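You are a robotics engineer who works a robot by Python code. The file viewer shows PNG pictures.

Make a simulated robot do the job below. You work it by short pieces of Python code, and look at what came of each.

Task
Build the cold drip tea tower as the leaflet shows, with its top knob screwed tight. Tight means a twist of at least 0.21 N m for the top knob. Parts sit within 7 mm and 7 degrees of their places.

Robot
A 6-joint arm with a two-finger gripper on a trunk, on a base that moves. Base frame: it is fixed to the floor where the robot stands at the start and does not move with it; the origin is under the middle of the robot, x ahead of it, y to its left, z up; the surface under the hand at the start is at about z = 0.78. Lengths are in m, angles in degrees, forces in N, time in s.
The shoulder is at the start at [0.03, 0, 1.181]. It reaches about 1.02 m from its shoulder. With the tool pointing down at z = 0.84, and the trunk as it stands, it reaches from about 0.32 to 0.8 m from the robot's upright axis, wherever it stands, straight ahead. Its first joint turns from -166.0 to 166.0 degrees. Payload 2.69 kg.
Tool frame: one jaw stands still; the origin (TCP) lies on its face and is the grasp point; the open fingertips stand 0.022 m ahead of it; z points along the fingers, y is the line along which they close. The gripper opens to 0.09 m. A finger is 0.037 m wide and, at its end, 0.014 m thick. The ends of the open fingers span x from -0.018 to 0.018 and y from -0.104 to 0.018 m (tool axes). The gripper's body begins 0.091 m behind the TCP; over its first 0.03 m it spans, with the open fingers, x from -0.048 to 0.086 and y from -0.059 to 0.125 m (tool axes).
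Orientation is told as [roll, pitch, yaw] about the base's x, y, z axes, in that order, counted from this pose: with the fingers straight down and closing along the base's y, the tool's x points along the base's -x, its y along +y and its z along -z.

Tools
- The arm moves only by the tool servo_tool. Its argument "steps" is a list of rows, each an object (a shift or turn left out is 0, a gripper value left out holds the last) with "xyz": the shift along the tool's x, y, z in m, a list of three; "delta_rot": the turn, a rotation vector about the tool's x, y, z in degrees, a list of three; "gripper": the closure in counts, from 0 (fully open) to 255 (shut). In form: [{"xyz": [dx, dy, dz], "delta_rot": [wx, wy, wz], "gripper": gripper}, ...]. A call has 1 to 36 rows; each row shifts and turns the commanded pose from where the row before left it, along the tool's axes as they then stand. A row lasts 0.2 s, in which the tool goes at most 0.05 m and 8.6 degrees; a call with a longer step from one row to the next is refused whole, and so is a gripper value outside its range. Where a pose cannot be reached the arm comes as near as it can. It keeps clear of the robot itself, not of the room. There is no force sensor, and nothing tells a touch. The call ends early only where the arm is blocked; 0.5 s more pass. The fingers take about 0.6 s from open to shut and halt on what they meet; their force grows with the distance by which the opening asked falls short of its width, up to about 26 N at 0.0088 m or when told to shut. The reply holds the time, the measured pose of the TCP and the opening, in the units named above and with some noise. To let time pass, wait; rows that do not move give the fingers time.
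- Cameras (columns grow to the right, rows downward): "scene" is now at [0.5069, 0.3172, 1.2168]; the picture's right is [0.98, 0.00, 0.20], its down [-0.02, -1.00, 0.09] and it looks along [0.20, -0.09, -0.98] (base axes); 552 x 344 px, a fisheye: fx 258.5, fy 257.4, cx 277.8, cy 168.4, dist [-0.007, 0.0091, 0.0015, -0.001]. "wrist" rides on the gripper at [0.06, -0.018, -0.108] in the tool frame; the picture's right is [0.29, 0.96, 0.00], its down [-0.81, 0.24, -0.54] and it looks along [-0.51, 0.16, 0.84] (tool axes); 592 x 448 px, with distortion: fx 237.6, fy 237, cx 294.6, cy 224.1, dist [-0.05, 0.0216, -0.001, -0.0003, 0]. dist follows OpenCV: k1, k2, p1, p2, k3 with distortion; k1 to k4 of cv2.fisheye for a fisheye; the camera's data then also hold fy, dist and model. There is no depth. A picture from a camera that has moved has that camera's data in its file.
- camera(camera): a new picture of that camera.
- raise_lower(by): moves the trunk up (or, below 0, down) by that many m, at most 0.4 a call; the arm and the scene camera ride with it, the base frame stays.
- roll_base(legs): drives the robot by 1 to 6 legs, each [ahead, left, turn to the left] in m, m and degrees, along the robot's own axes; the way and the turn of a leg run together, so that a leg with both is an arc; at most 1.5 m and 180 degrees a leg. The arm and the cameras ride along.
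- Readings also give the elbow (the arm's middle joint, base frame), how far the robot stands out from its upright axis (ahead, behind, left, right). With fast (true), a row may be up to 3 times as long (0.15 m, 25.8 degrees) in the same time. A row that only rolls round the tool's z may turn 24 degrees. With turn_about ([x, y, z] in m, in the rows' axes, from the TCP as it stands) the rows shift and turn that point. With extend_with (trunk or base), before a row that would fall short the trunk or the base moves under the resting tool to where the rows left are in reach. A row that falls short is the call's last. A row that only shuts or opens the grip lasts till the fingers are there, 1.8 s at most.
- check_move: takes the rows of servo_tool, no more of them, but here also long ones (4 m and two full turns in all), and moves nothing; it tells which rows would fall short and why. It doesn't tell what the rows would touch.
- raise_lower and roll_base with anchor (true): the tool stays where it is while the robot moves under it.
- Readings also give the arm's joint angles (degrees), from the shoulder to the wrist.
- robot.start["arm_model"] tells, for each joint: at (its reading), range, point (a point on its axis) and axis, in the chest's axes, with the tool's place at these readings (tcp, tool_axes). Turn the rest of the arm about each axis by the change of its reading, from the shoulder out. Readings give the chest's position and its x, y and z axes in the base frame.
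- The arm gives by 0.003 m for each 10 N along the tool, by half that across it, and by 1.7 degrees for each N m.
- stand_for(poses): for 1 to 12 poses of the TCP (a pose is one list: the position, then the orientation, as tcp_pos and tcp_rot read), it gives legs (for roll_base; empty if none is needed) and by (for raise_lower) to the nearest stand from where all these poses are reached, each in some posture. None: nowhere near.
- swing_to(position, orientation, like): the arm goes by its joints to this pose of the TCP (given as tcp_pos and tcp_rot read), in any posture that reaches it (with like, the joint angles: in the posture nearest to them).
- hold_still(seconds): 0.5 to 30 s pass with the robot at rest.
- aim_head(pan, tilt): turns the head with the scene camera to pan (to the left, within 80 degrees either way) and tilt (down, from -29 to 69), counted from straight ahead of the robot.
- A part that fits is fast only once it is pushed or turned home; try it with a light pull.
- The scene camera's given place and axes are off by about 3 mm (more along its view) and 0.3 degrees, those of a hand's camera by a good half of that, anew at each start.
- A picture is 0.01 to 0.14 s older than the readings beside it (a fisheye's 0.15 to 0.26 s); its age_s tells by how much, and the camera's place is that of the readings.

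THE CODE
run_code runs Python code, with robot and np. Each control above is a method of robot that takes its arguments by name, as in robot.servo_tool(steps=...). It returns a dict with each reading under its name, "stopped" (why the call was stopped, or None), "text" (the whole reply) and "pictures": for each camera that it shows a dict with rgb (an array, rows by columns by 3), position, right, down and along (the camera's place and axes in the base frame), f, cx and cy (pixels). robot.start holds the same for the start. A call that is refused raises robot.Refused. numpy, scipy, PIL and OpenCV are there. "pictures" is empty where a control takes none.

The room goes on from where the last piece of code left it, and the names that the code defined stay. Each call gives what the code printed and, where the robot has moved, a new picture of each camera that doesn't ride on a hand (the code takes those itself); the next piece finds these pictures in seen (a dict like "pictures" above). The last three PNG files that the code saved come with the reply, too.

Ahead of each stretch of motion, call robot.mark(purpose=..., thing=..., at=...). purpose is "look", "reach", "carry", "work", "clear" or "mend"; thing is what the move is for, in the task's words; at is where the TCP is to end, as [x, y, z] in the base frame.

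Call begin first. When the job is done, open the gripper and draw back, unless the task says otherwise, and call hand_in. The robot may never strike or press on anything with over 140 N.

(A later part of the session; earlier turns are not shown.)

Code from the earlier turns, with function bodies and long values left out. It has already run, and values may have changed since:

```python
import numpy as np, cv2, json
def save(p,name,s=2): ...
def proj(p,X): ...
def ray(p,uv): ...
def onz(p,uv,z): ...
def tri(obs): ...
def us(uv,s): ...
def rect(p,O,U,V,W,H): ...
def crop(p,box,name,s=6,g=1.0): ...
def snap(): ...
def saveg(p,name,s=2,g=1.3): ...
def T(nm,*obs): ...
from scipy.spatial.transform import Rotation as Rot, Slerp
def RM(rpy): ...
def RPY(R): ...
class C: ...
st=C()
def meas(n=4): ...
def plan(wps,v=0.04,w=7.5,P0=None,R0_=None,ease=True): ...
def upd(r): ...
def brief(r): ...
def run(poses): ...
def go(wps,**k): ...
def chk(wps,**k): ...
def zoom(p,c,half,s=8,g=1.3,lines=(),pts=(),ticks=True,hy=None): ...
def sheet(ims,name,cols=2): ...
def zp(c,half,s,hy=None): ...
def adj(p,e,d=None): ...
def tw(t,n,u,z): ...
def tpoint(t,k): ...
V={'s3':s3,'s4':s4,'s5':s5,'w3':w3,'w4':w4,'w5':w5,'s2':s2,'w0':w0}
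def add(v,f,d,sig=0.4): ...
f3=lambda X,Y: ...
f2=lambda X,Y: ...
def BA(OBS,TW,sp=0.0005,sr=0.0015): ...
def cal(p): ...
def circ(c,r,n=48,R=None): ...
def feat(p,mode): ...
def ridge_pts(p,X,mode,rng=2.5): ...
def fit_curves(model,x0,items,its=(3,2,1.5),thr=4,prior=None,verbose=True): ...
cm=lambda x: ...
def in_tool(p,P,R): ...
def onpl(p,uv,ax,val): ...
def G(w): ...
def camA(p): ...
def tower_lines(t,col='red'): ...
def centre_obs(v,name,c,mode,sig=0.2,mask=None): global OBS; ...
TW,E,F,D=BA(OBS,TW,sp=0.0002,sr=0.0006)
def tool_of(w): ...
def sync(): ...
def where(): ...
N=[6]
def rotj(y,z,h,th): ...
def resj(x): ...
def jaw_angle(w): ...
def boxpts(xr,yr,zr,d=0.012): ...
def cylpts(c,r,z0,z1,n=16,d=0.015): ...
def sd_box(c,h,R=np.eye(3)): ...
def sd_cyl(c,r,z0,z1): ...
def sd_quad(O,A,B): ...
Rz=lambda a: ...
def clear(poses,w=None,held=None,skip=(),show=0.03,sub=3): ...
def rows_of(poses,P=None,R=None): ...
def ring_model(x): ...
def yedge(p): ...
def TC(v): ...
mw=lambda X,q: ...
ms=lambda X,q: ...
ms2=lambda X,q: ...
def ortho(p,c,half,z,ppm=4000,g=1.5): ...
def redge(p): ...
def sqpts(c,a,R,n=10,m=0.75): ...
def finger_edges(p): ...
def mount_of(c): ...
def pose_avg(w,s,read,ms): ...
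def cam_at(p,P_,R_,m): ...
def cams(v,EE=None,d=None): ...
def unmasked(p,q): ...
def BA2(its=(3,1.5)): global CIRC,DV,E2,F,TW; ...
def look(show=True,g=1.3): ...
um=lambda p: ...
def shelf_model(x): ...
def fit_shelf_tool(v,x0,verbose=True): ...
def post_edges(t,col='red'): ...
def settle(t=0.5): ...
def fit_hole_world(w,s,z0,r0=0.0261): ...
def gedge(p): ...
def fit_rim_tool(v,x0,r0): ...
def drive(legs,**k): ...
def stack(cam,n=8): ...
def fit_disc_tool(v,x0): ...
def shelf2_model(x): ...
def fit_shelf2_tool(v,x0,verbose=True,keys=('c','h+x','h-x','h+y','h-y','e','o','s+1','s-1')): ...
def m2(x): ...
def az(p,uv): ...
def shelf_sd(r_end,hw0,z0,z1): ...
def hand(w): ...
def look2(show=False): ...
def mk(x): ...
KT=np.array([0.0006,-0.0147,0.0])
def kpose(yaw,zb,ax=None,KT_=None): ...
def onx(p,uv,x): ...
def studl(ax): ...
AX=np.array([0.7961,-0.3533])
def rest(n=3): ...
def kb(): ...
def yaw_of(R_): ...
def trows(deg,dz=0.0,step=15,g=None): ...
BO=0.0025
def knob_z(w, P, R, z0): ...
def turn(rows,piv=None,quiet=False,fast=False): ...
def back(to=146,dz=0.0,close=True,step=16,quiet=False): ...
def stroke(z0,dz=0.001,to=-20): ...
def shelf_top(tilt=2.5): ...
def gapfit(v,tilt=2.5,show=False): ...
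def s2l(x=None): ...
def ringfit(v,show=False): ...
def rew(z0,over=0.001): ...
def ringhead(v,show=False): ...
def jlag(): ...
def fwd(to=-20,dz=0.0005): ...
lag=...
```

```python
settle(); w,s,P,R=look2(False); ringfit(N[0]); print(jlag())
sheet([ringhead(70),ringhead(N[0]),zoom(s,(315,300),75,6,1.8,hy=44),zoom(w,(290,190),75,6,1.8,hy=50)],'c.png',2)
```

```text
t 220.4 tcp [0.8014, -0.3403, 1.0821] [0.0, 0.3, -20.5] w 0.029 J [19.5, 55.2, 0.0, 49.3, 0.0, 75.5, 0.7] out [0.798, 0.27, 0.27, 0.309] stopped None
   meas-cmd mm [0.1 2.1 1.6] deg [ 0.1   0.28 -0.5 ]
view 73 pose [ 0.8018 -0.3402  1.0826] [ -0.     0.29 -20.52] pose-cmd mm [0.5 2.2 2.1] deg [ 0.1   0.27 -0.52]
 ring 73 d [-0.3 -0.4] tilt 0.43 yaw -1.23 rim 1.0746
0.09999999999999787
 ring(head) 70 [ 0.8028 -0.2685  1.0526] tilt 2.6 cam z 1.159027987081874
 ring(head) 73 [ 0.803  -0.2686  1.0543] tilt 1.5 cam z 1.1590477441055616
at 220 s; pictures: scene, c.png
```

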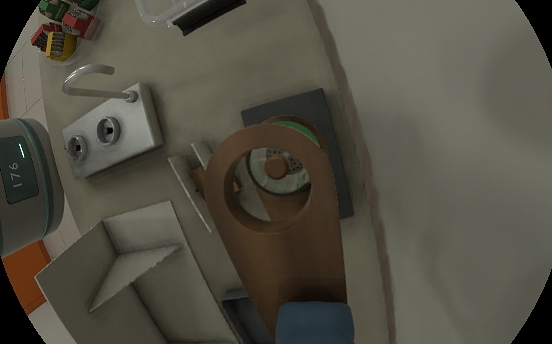

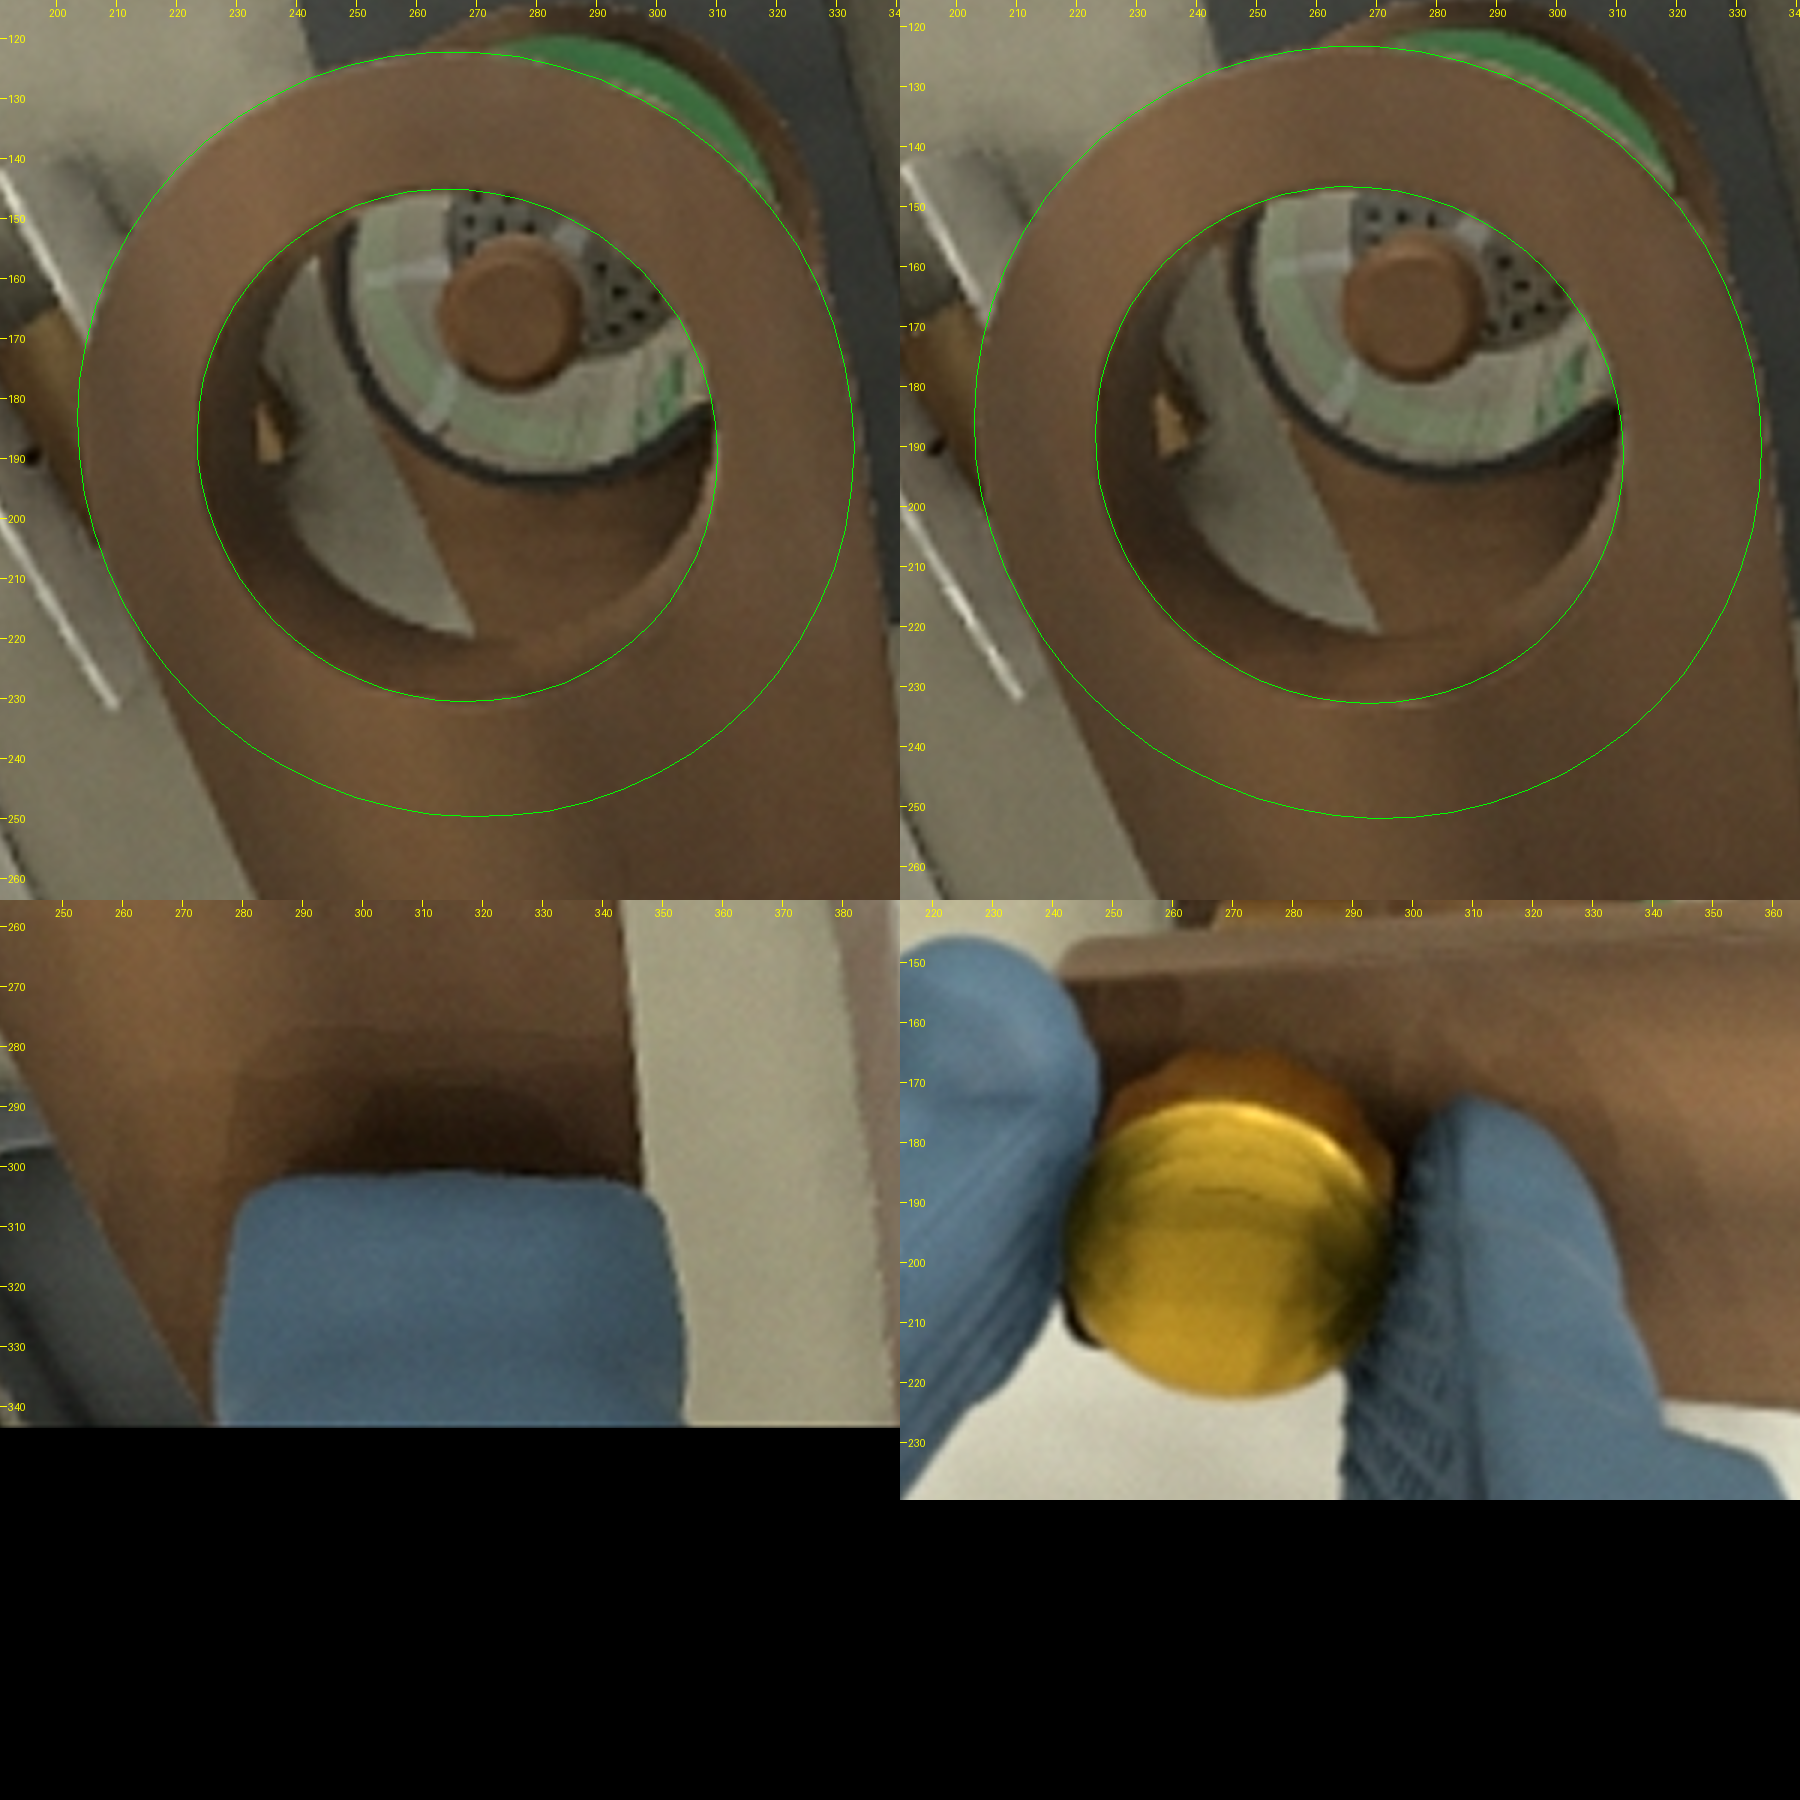

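```python
def basefit(v,show=False,both=True):
    w_,s_,P_,R_=cams(v)
    def md(x):
        t=dict(TW); t['x']+=x[0]; t['y']+=x[1]; t['yaw']+=x[2]
        c=[tpoint(t,k) for k in['bt++','bt+-','bt--','bt-+','bt++']]
        return {'e%d'%i:np.linspace(c[i],c[i+1],26)[2:-2] for i in range(4)}
    def dark(p):
        def f(X,q):
            cen=proj(p,[0.80,-0.30,0.805])[0]; out=[]
            for a in q:
                d=(cen-a)/np.linalg.norm(cen-a); i=np.round(a+3*d).astype(int); o=np.round(a-4*d).astype(int); H,W=p['rgb'].shape[:2]
                if not(0<=i[0]<W and 0<=i[1]<H and 0<=o[0]<W and 0<=o[1]<H): out.append(False); continue
                ci=p['rgb'][i[1],i[0]].astype(float); co=p['rgb'][o[1],o[0]].astype(float)
                out.append(np.ptp(ci)<9 and ci.mean()<70 and co.mean()>ci.mean()+12 and co[0]-co[1]<12 and co[0]>co[2])
            return np.array(out)
        return f
    pics=(w_,s_) if both else (w_,)
    x,d=fit_curves(md,[0,0,0],[(p,'e%d'%i,'edge',dark(p)) for p in pics for i in range(4)],its=(4,2.5,1.5),thr=3,verbose=False,prior=lambda x:np.array([x[0]*200,x[1]*200]))
    print(' base',v,'d',np.round(x[:2]*1000,1),'yaw',round(np.degrees(x[2]),2),'n',sum(int(a[4].sum()) for a in d))
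    if show: return [zoom(p,proj(p,[0.80,-0.30,0.805])[0],80,3,1.6,[(X,(255,0,0)) for X in md(x).values()]) for p in pics]
    return x
for v in(54,70,73): basefit(v)
ok=rew(1.082)
PV=[N[0]]
def piece(deg,dz=0.0,step=8):
    turn(trows(deg,dz,step),quiet=True); look2(False)
    lag=st.r['tcp_rot'][2]-yaw_of(st.R); PV.append(N[0])
    print('  piece: yaw',round(yaw_of(st.R),1),'w',st.w,'z',st.mP[2],'lag',round(lag,2),'jlag',round(jlag(),2),'t',st.r['t']); b=basefit(N[0]); return lag,np.degrees(b[2])
if ok:
    for d in(40,32):
        lag,b=piece(d)
        if lag>0.55 or abs(b)>1.2: break
sheet([zoom(V['w%d'%v],(270,185),40,7,2.0) for v in PV]+basefit(N[0],True),'c.png',3)
```

```text
base 54 d [-0.6 -0.2] yaw -0.13 n 78
 base 70 d [-1.4 -0. ] yaw -0.96 n 69
 base 73 d [-1.3 -0.1] yaw -0.88 n 73
view 74 pose [ 0.787  -0.3647  1.0836] [  0.31  -0.21 145.58] pose-cmd mm [0.  3.1 1.6] deg [-0.14  0.34 -0.42]
74 146 d mm [-0.3  0.1] rim z 1.0776 r 0.0134 [7, 53]
  rew: before [-1.5  1.7  0.8] [ 0.7947 -0.3536] after [-0.7  3.1  0.9] [ 0.7949 -0.3531] w 0.0284 z 1.0829 True
view 75 pose [ 0.7815 -0.3568  1.084 ] [  0.32  -0.08 105.43] pose-cmd mm [0.1 2.7 2. ] deg [-0.01  0.33 -0.57]
  piece: yaw 106.0 w 0.0284 z 1.084 lag -0.5 jlag 0.07 t 226.0
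 base 75 d [-0.9 -2.6] yaw -2.91 n 51
 base 75 d [-0.9 -2.6] yaw -2.91 n 51
at 226 s; pictures: scene, c.png
```

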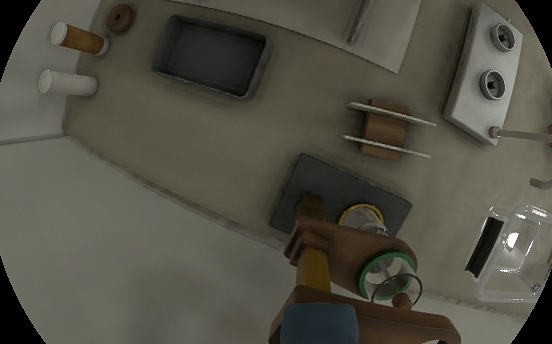

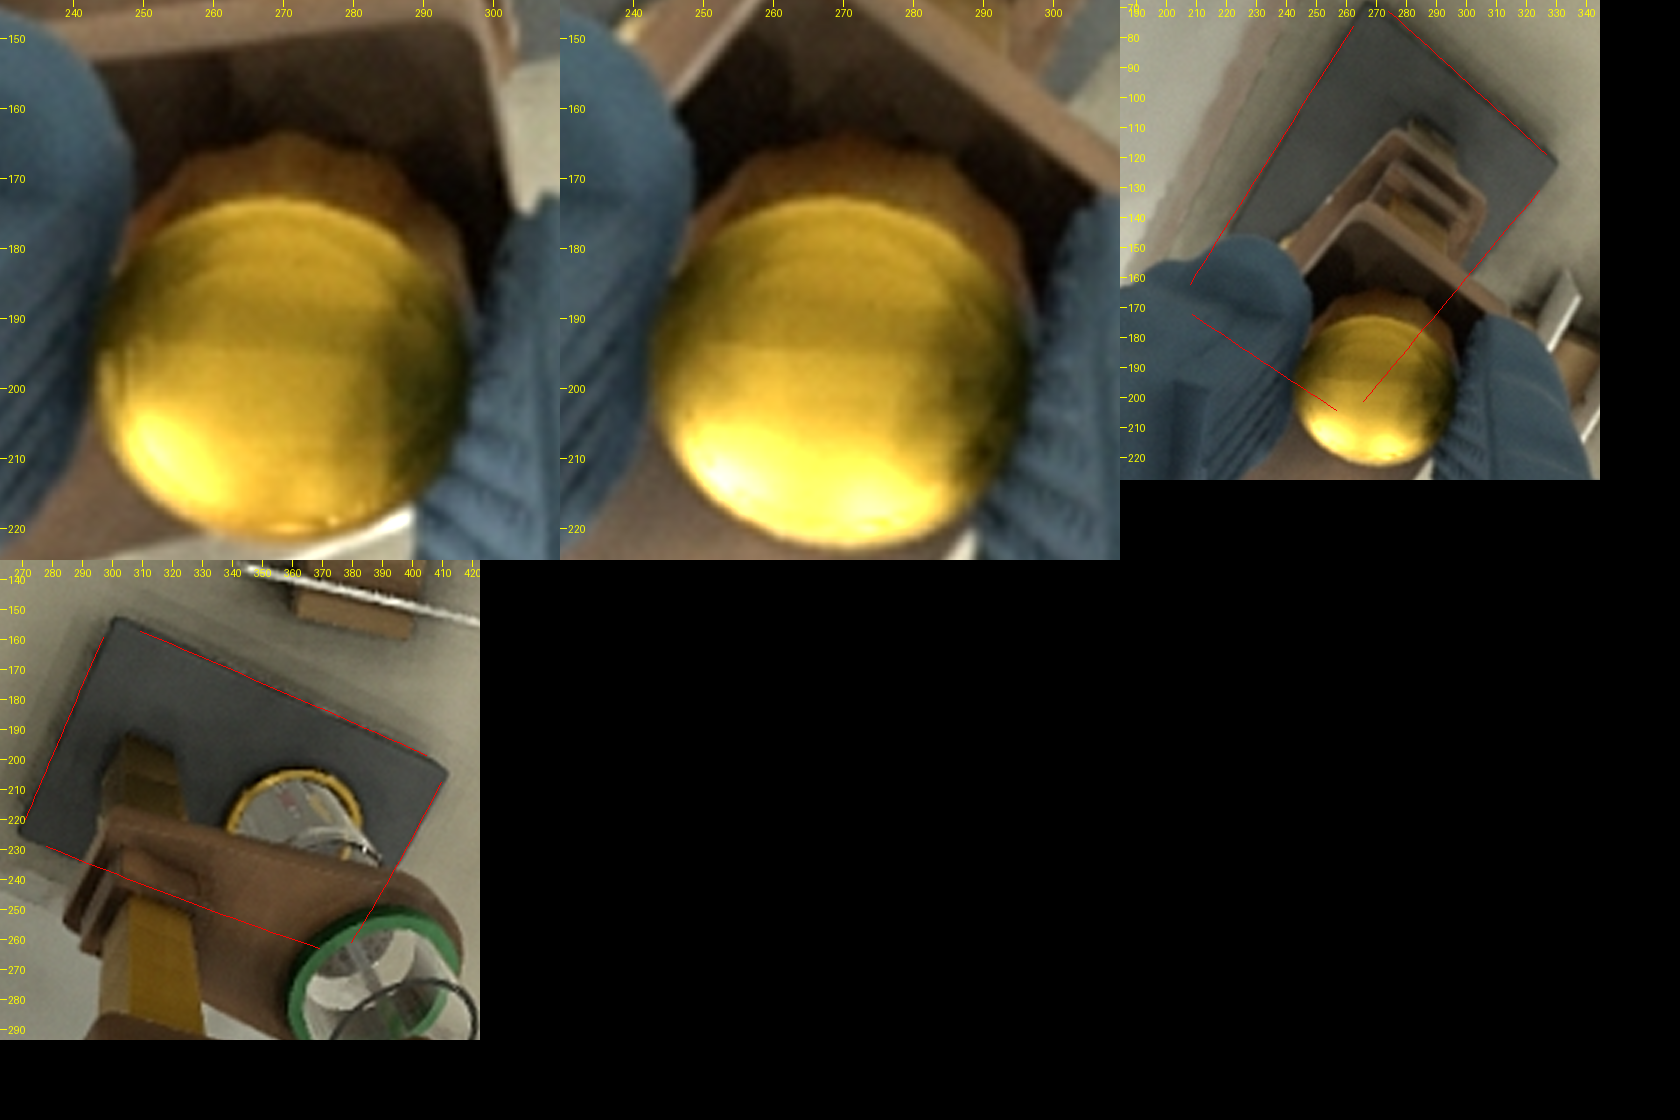

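```python
for v in(50,54,56,60,63,65,67,69,70,72,73,75): basefit(v,both=False)
settle(); look2(False); basefit(N[0],both=False); ims=basefit(N[0],True); sheet(ims,'c.png',2)
```

```text
base 50 d [ 3.5 -3.9] yaw 1.12 n 31
 base 54 d [-0.5 -0.9] yaw -0.0 n 49
 base 56 d [-1.1 -0.7] yaw -0.2 n 40
 base 60 d [-0.4 -1.2] yaw -0.39 n 40
 base 63 d [ 0.1 -0.8] yaw -0.59 n 40
 base 65 d [-0.4 -0.7] yaw -0.76 n 38
 base 67 d [-0.5 -1.7] yaw -0.74 n 39
 base 69 d [-1.7 -0.9] yaw -1.04 n 40
 base 70 d [-1.5 -0.9] yaw -0.94 n 40
 base 72 d [-1.5 -0.9] yaw -1.18 n 40
 base 73 d [-1.5 -1. ] yaw -0.94 n 39
 base 75 d [ 0.4 -3.5] yaw -1.23 n 25
t 226.5 tcp [0.781, -0.3568, 1.084] [0.3, -0.1, 105.6] w 0.0284 J [21.2, 52.4, 0.0, 54.6, -0.1, 73.1, -127.0] out [0.766, 0.27, 0.27, 0.341] stopped None
   meas-cmd mm [-0.4  2.7  2. ] deg [ 0.01  0.32 -0.4 ]
view 76 pose [ 0.7815 -0.3568  1.0839] [  0.32  -0.1  105.5 ] pose-cmd mm [0.1 2.7 1.9] deg [ 0.01  0.33 -0.5 ]
 base 76 d [-1.4 -5.5] yaw -2.64 n 26
 base 76 d [-1.6 -2.8] yaw -0.08 n 46
at 226 s; pictures: scene, c.png
```

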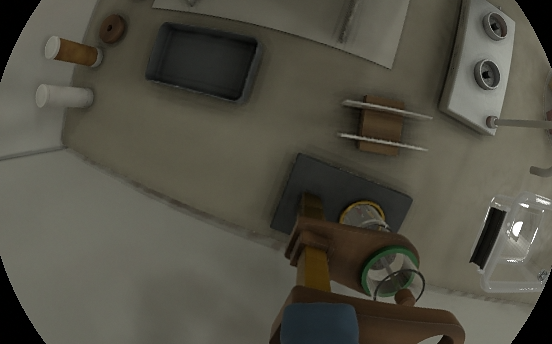

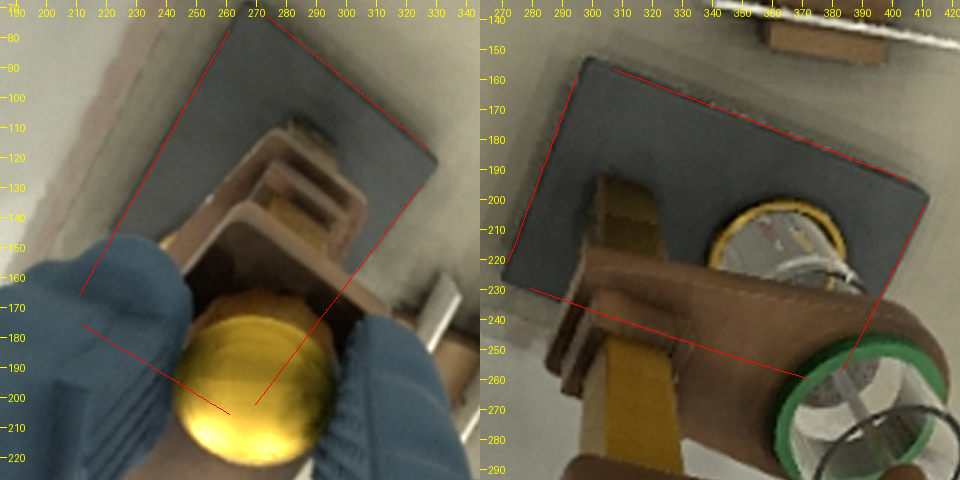

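```python
def piece(deg,dz=0.0,step=8.5):
    turn(trows(deg,dz,step)+[{}]*1,quiet=True); look2(False)
    lag=st.r['tcp_rot'][2]-yaw_of(st.R); PV.append(N[0])
    print('  piece: yaw',round(yaw_of(st.R),1),'w',st.w,'z',st.mP[2],'lag',round(lag,2),'jlag',round(jlag(),2),'t',st.r['t']); b=basefit(N[0]); return lag,np.degrees(b[2])
PV=[76]
for d in(25,25,25,25,25):
    lag,b=piece(d)
    if lag>0.3 or abs(jlag())>0.25 or abs(b)>2.5: break
sheet([zoom(V['w%d'%v],(270,185),40,6,2.0) for v in PV]+basefit(N[0],True),'c.png',4)
```

```text
view 77 pose [ 0.7826 -0.35    1.0837] [ 0.18  0.38 80.4 ] pose-cmd mm [1.3 3.1 1.7] deg [-0.35  0.24 -0.6 ]
  piece: yaw 81.0 w 0.0284 z 1.0837 lag -0.6 jlag -0.02 t 227.4
 base 77 d [-2.  -2.1] yaw -3.45 n 59
 base 77 d [-2.  -2.1] yaw -3.45 n 59
at 227 s; pictures: scene, c.png
```

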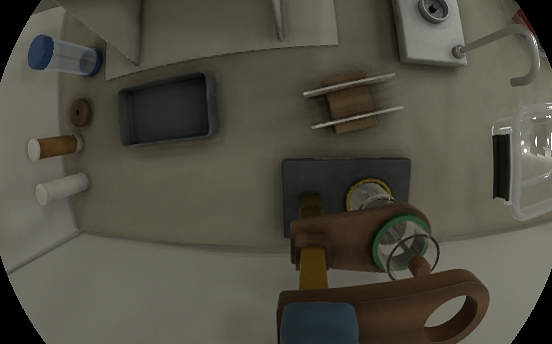

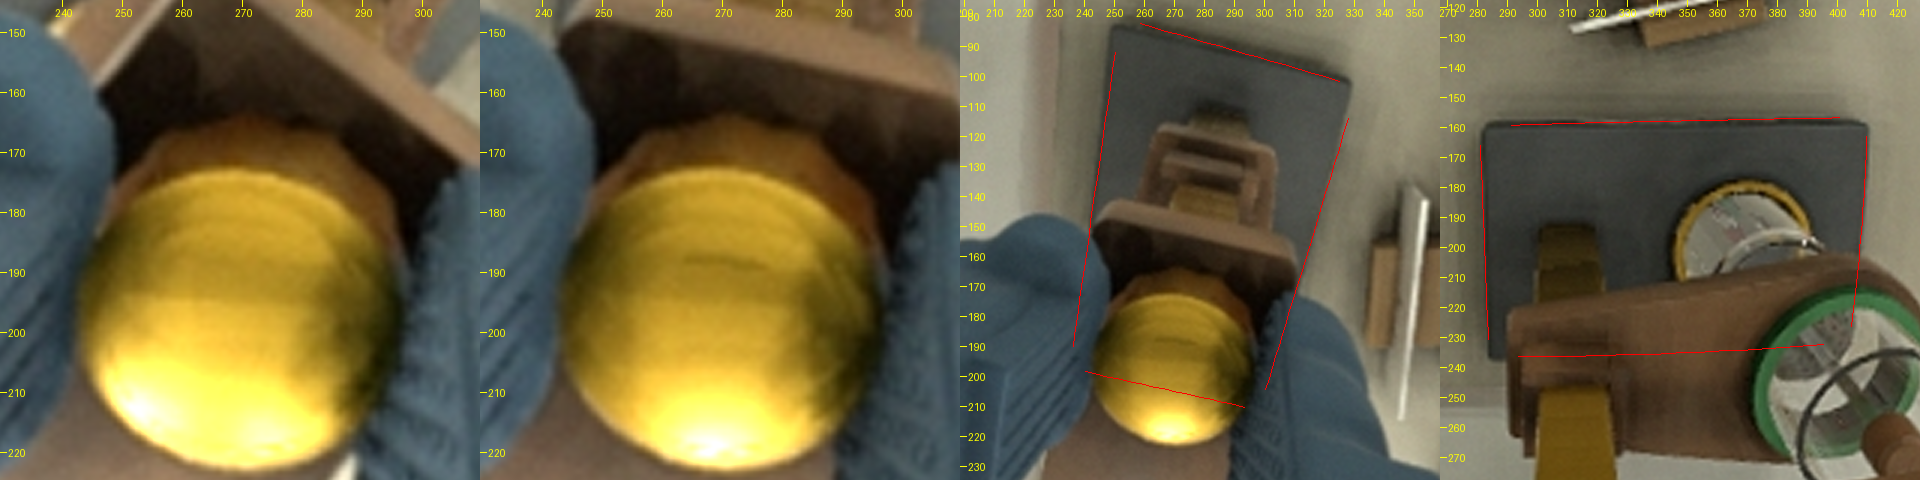

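```python
def piece(deg,dz=0.0,step=8.5):
    turn(trows(deg,dz,step),quiet=True); look2(False)
    lag=st.r['tcp_rot'][2]-yaw_of(st.R); PV.append(N[0])
    print('  piece: yaw',round(yaw_of(st.R),1),'w',st.w,'z',st.mP[2],'lag',round(lag,2),'jlag',round(jlag(),2),'t',st.r['t']); b=basefit(N[0],both=False); return lag,np.degrees(b[2])
basefit(77,both=False)
PV=[77]
for d in(25,25,25,25):
    lag,b=piece(d)
    if lag>0.3 or abs(jlag())>0.25 or abs(b)>3: break
if yaw_of(st.R)<35: ringfit(N[0])
sheet([zoom(V['w%d'%v],(270,185),40,6,2.0) for v in PV]+basefit(N[0],True,False),'c.png',4)
```

```text
base 77 d [-0.7 -3.2] yaw -1.27 n 25
view 78 pose [ 0.7847 -0.3446  1.0831] [ 0.2   0.42 55.65] pose-cmd mm [0.9 2.7 1.1] deg [-0.24  0.4  -0.35]
  piece: yaw 56.0 w 0.0284 z 1.0829 lag -0.4 jlag -0.02 t 228.3
 base 78 d [-1.3 -2.2] yaw -0.85 n 33
view 79 pose [ 0.7897 -0.3409  1.0832] [ 0.05  0.15 30.81] pose-cmd mm [1.1 2.2 1.2] deg [-0.04  0.15 -0.19]
  piece: yaw 31.0 w 0.0284 z 1.0835 lag -0.1 jlag 0.17 t 229.4
 base 79 d [-0.8 -1.8] yaw -0.84 n 47
view 80 pose [ 0.7956 -0.3395  1.0833] [0.08 0.22 6.17] pose-cmd mm [0.9 1.8 1.3] deg [0.06 0.23 0.17]
  piece: yaw 6.0 w 0.0284 z 1.0831 lag 0.1 jlag 0.0 t 230.3
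 base 80 d [-0.9 -1.8] yaw -0.98 n 47
view 81 pose [ 0.8008 -0.3404  1.0834] [ -0.16   0.01 -19.11] pose-cmd mm [-0.2  1.9  1.4] deg [-0.15  0.06 -0.11]
  piece: yaw -19.0 w 0.0284 z 1.0836 lag -0.1 jlag 0.05 t 231.3
 base 81 d [-1.8 -1.1] yaw -1.41 n 39
 ring 81 d [-0.6 -0.7] tilt -0.1 yaw 0.05 rim 1.0742
 base 81 d [-1.8 -1.1] yaw -1.41 n 39
at 231 s; pictures: scene, c.png
```

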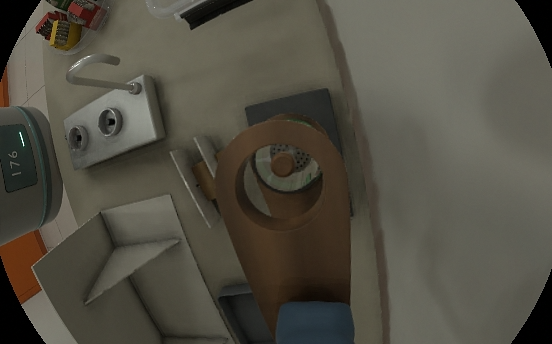

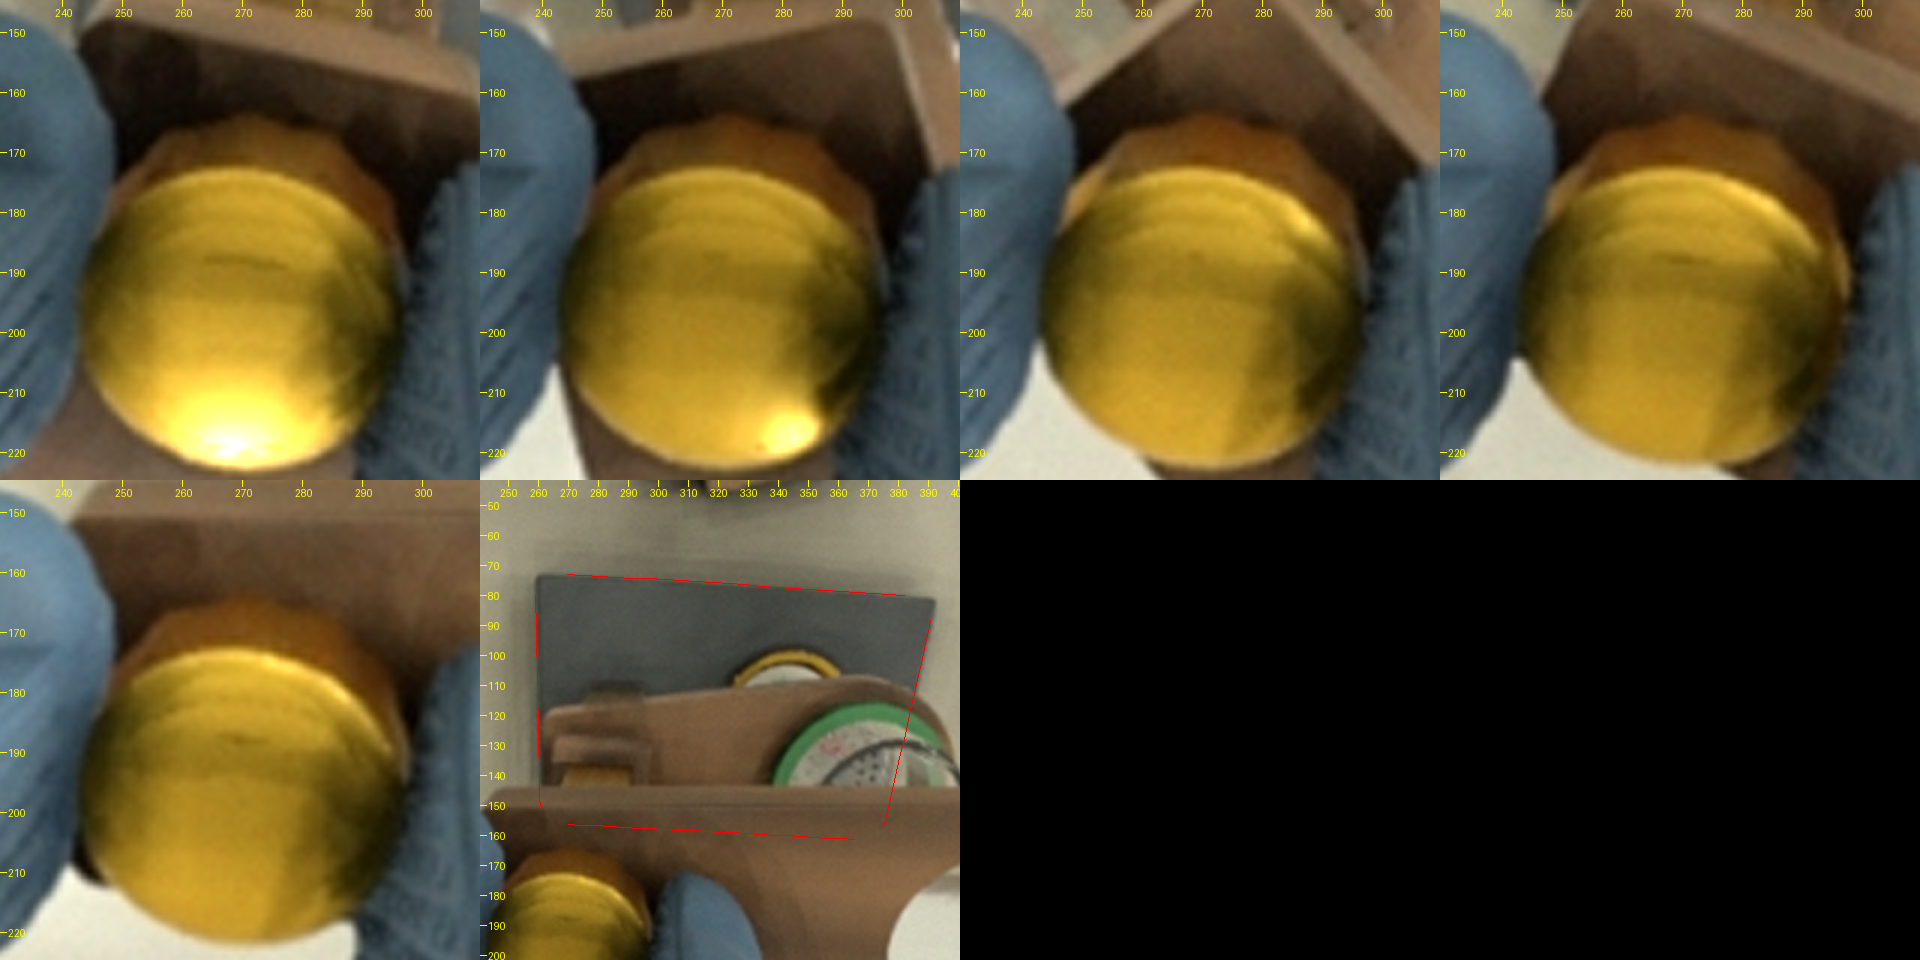

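```python
settle(); w,s,P,R=look2(False); ringfit(N[0]); print('jlag',jlag()); basefit(N[0])
sheet([ringhead(73),ringhead(N[0]),zoom(V['w73'],(290,180),60,7,1.8,hy=45),zoom(w,(290,180),60,7,1.8,hy=45)],'c.png',2)
```

```text
t 231.8 tcp [0.8005, -0.3414, 1.0836] [-0.3, -0.1, -19.3] w 0.0284 J [19.4, 54.7, 0.0, 50.1, -0.2, 74.9, -0.5] out [0.794, 0.27, 0.27, 0.308] stopped None
   meas-cmd mm [-0.6  0.9  1.6] deg [-0.32  0.   -0.3 ]
view 82 pose [ 0.801  -0.3405  1.0834] [ -0.19   0.   -19.3 ] pose-cmd mm [-0.1  1.8  1.4] deg [-0.18  0.06 -0.3 ]
 ring 82 d [-0.6 -0.7] tilt -0.15 yaw -1.3 rim 1.0742
jlag -0.05210090172853299
 base 82 d [-1.4 -0.5] yaw -1.28 n 70
 ring(head) 73 [ 0.803  -0.2686  1.0543] tilt 1.5 cam z 1.1590477441055616
 ring(head) 82 [ 0.8051 -0.2694  1.0553] tilt 0.78 cam z 1.1594944903630255
at 232 s; pictures: scene, c.png
```

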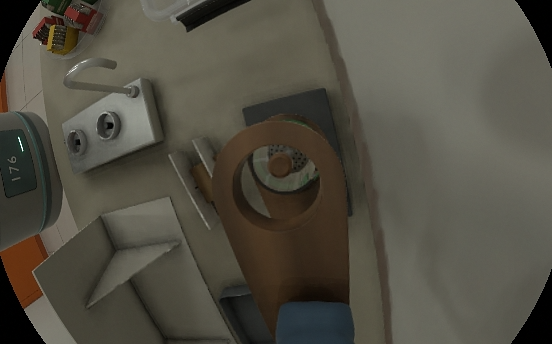

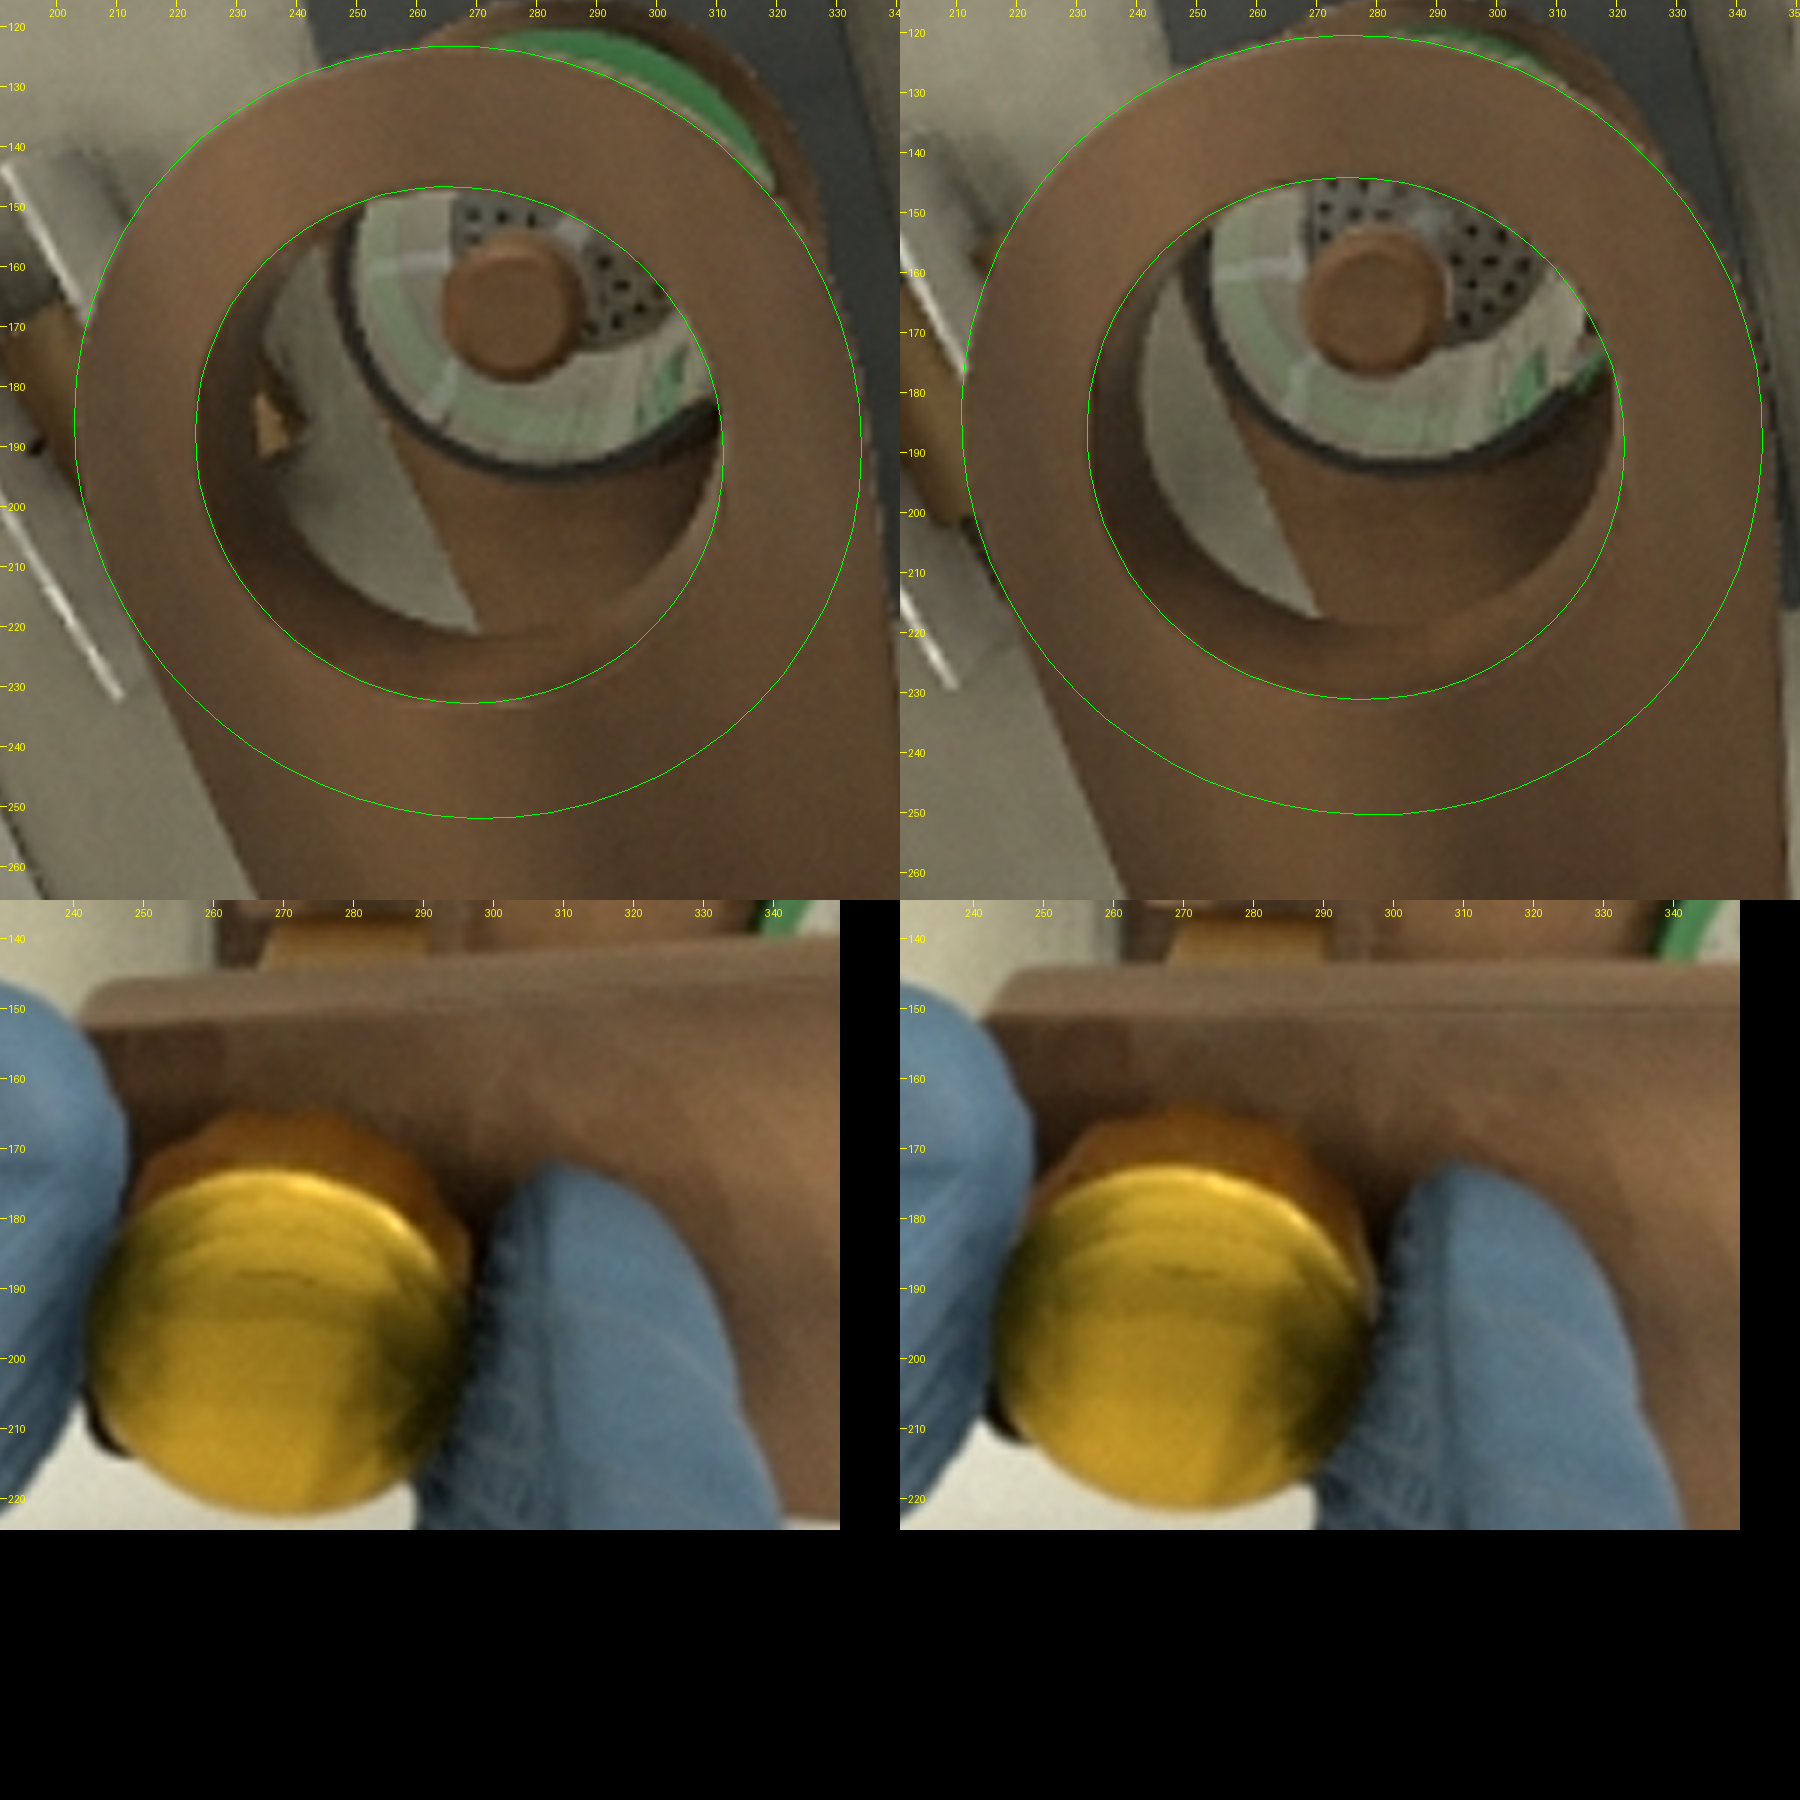

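```python
ok=rew(1.082); PV=[N[0]]
if ok:
    for d in(40,25,20,20,20,20,20):
        lag,b=piece(d)
        if lag>0.3 or abs(jlag())>0.25 or (abs(b)>3 and yaw_of(st.R)<90): break
sheet([zoom(V['w%d'%v],(270,185),40,6,2.0) for v in PV]+basefit(N[0],True,False),'c.png',4)
```

```text
view 83 pose [ 0.7856 -0.3657  1.0841] [  0.31  -0.41 145.96] pose-cmd mm [-1.4  2.2  2.1] deg [-0.02  0.51 -0.04]
83 146 d mm [-1.4  0.3] rim z 1.0744 r 0.0153 [7, 30]
  rew: before [-1.5  0.7  1.8] [ 0.7945 -0.3546] after [-0.9  1.7  1.8] [ 0.7945 -0.3544] w 0.0289 z 1.0838 True
view 84 pose [ 0.7805 -0.356   1.0845] [  0.18   0.13 106.43] pose-cmd mm [-0.9  3.4  2.5] deg [-0.17  0.14  0.43]
  piece: yaw 106.0 w 0.0289 z 1.0842 lag 0.4 jlag 0.01 t 237.8
 base 84 d [-0.3 -2.7] yaw -1.34 n 26
 base 84 d [-0.3 -2.7] yaw -1.34 n 26
at 238 s; pictures: scene, c.png
```

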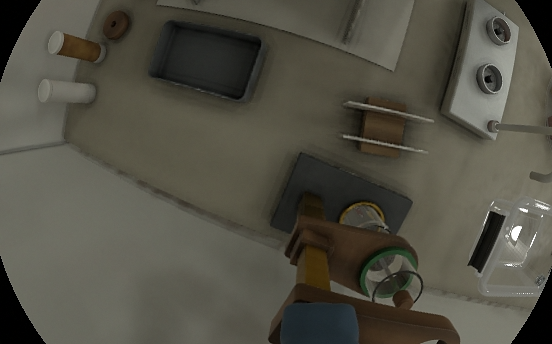

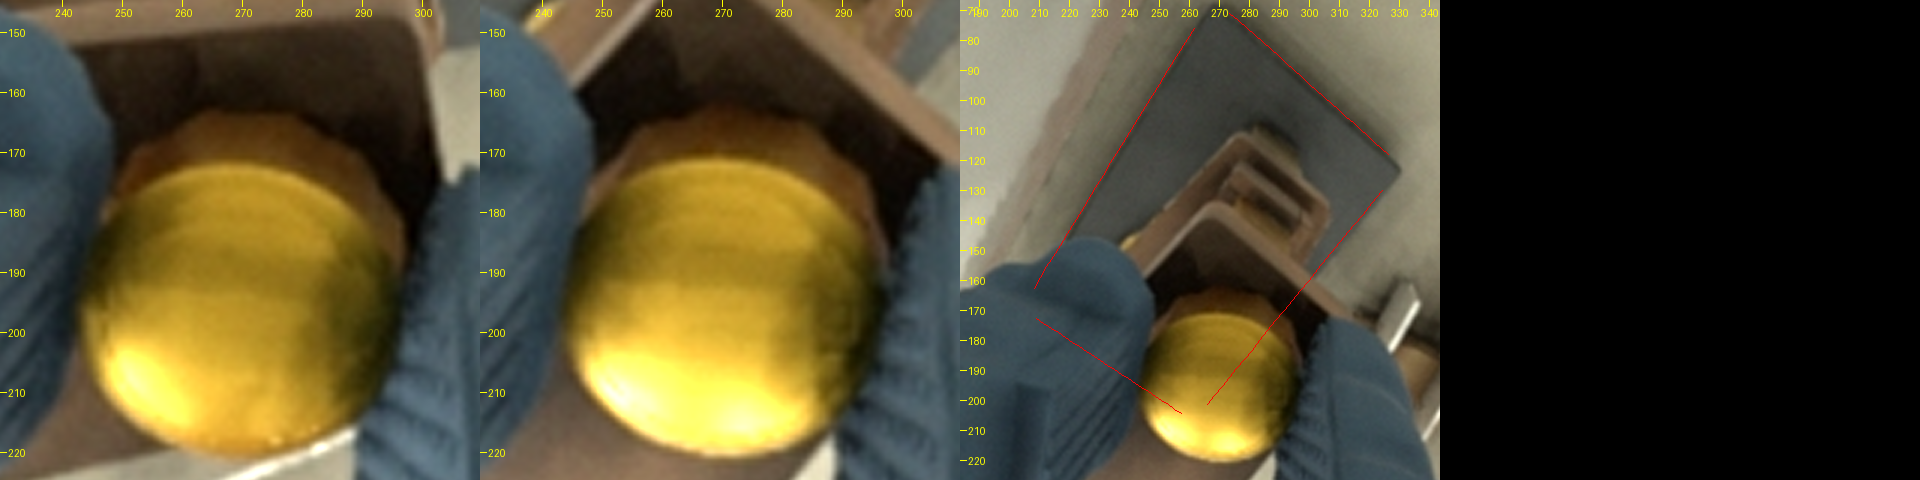

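```python
settle(); look2(False); va=N[0]; basefit(va)
turn(trows(12,0,6),quiet=True); settle(); look2(False); vb=N[0]; print('lag',st.r['tcp_rot'][2]-yaw_of(st.R),jlag()); basefit(vb)
def flutes(v,g=3.0): return zoom(V['w%d'%v],(271,174),30,10,g,hy=18)
sheet([flutes(v) for v in(83,va,vb)]+[zoom(V['s%d'%v],(350,200),100,3,1.6,hy=70) for v in(76,va,vb)],'c.png',3)
```

```text
t 238.3 tcp [0.7811, -0.3563, 1.0842] [0.3, 0.1, 106.0] w 0.0289 J [21.2, 52.1, 0.0, 55.0, -0.3, 72.8, -127.5] out [0.764, 0.27, 0.27, 0.341] stopped None
   meas-cmd mm [-0.3  3.2  2.2] deg [-0.18  0.26 -0.  ]
view 85 pose [ 0.7805 -0.3562  1.085 ] [  0.23   0.12 106.01] pose-cmd mm [-0.9  3.2  3. ] deg [-0.18  0.19  0.01]
 base 85 d [-2.7 -2.8] yaw -0.9 n 59
t 239.5 tcp [0.7806, -0.353, 1.0848] [0.5, 0.2, 94.0] w 0.0289 J [20.9, 52.2, 0.0, 55.0, -0.4, 73.1, -115.1] out [0.762, 0.27, 0.27, 0.342] stopped None
   meas-cmd mm [-0.4  3.4  2.8] deg [-0.23  0.48 -0.  ]
view 86 pose [ 0.7804 -0.3524  1.0856] [ 0.49  0.18 93.98] pose-cmd mm [-0.6  4.   3.6] deg [-0.22  0.48 -0.02]
lag -2.8421709430404007e-13 0.08371912256072278
 base 86 d [-2.8 -3.1] yaw -0.75 n 56
at 239 s; pictures: scene, c.png
```

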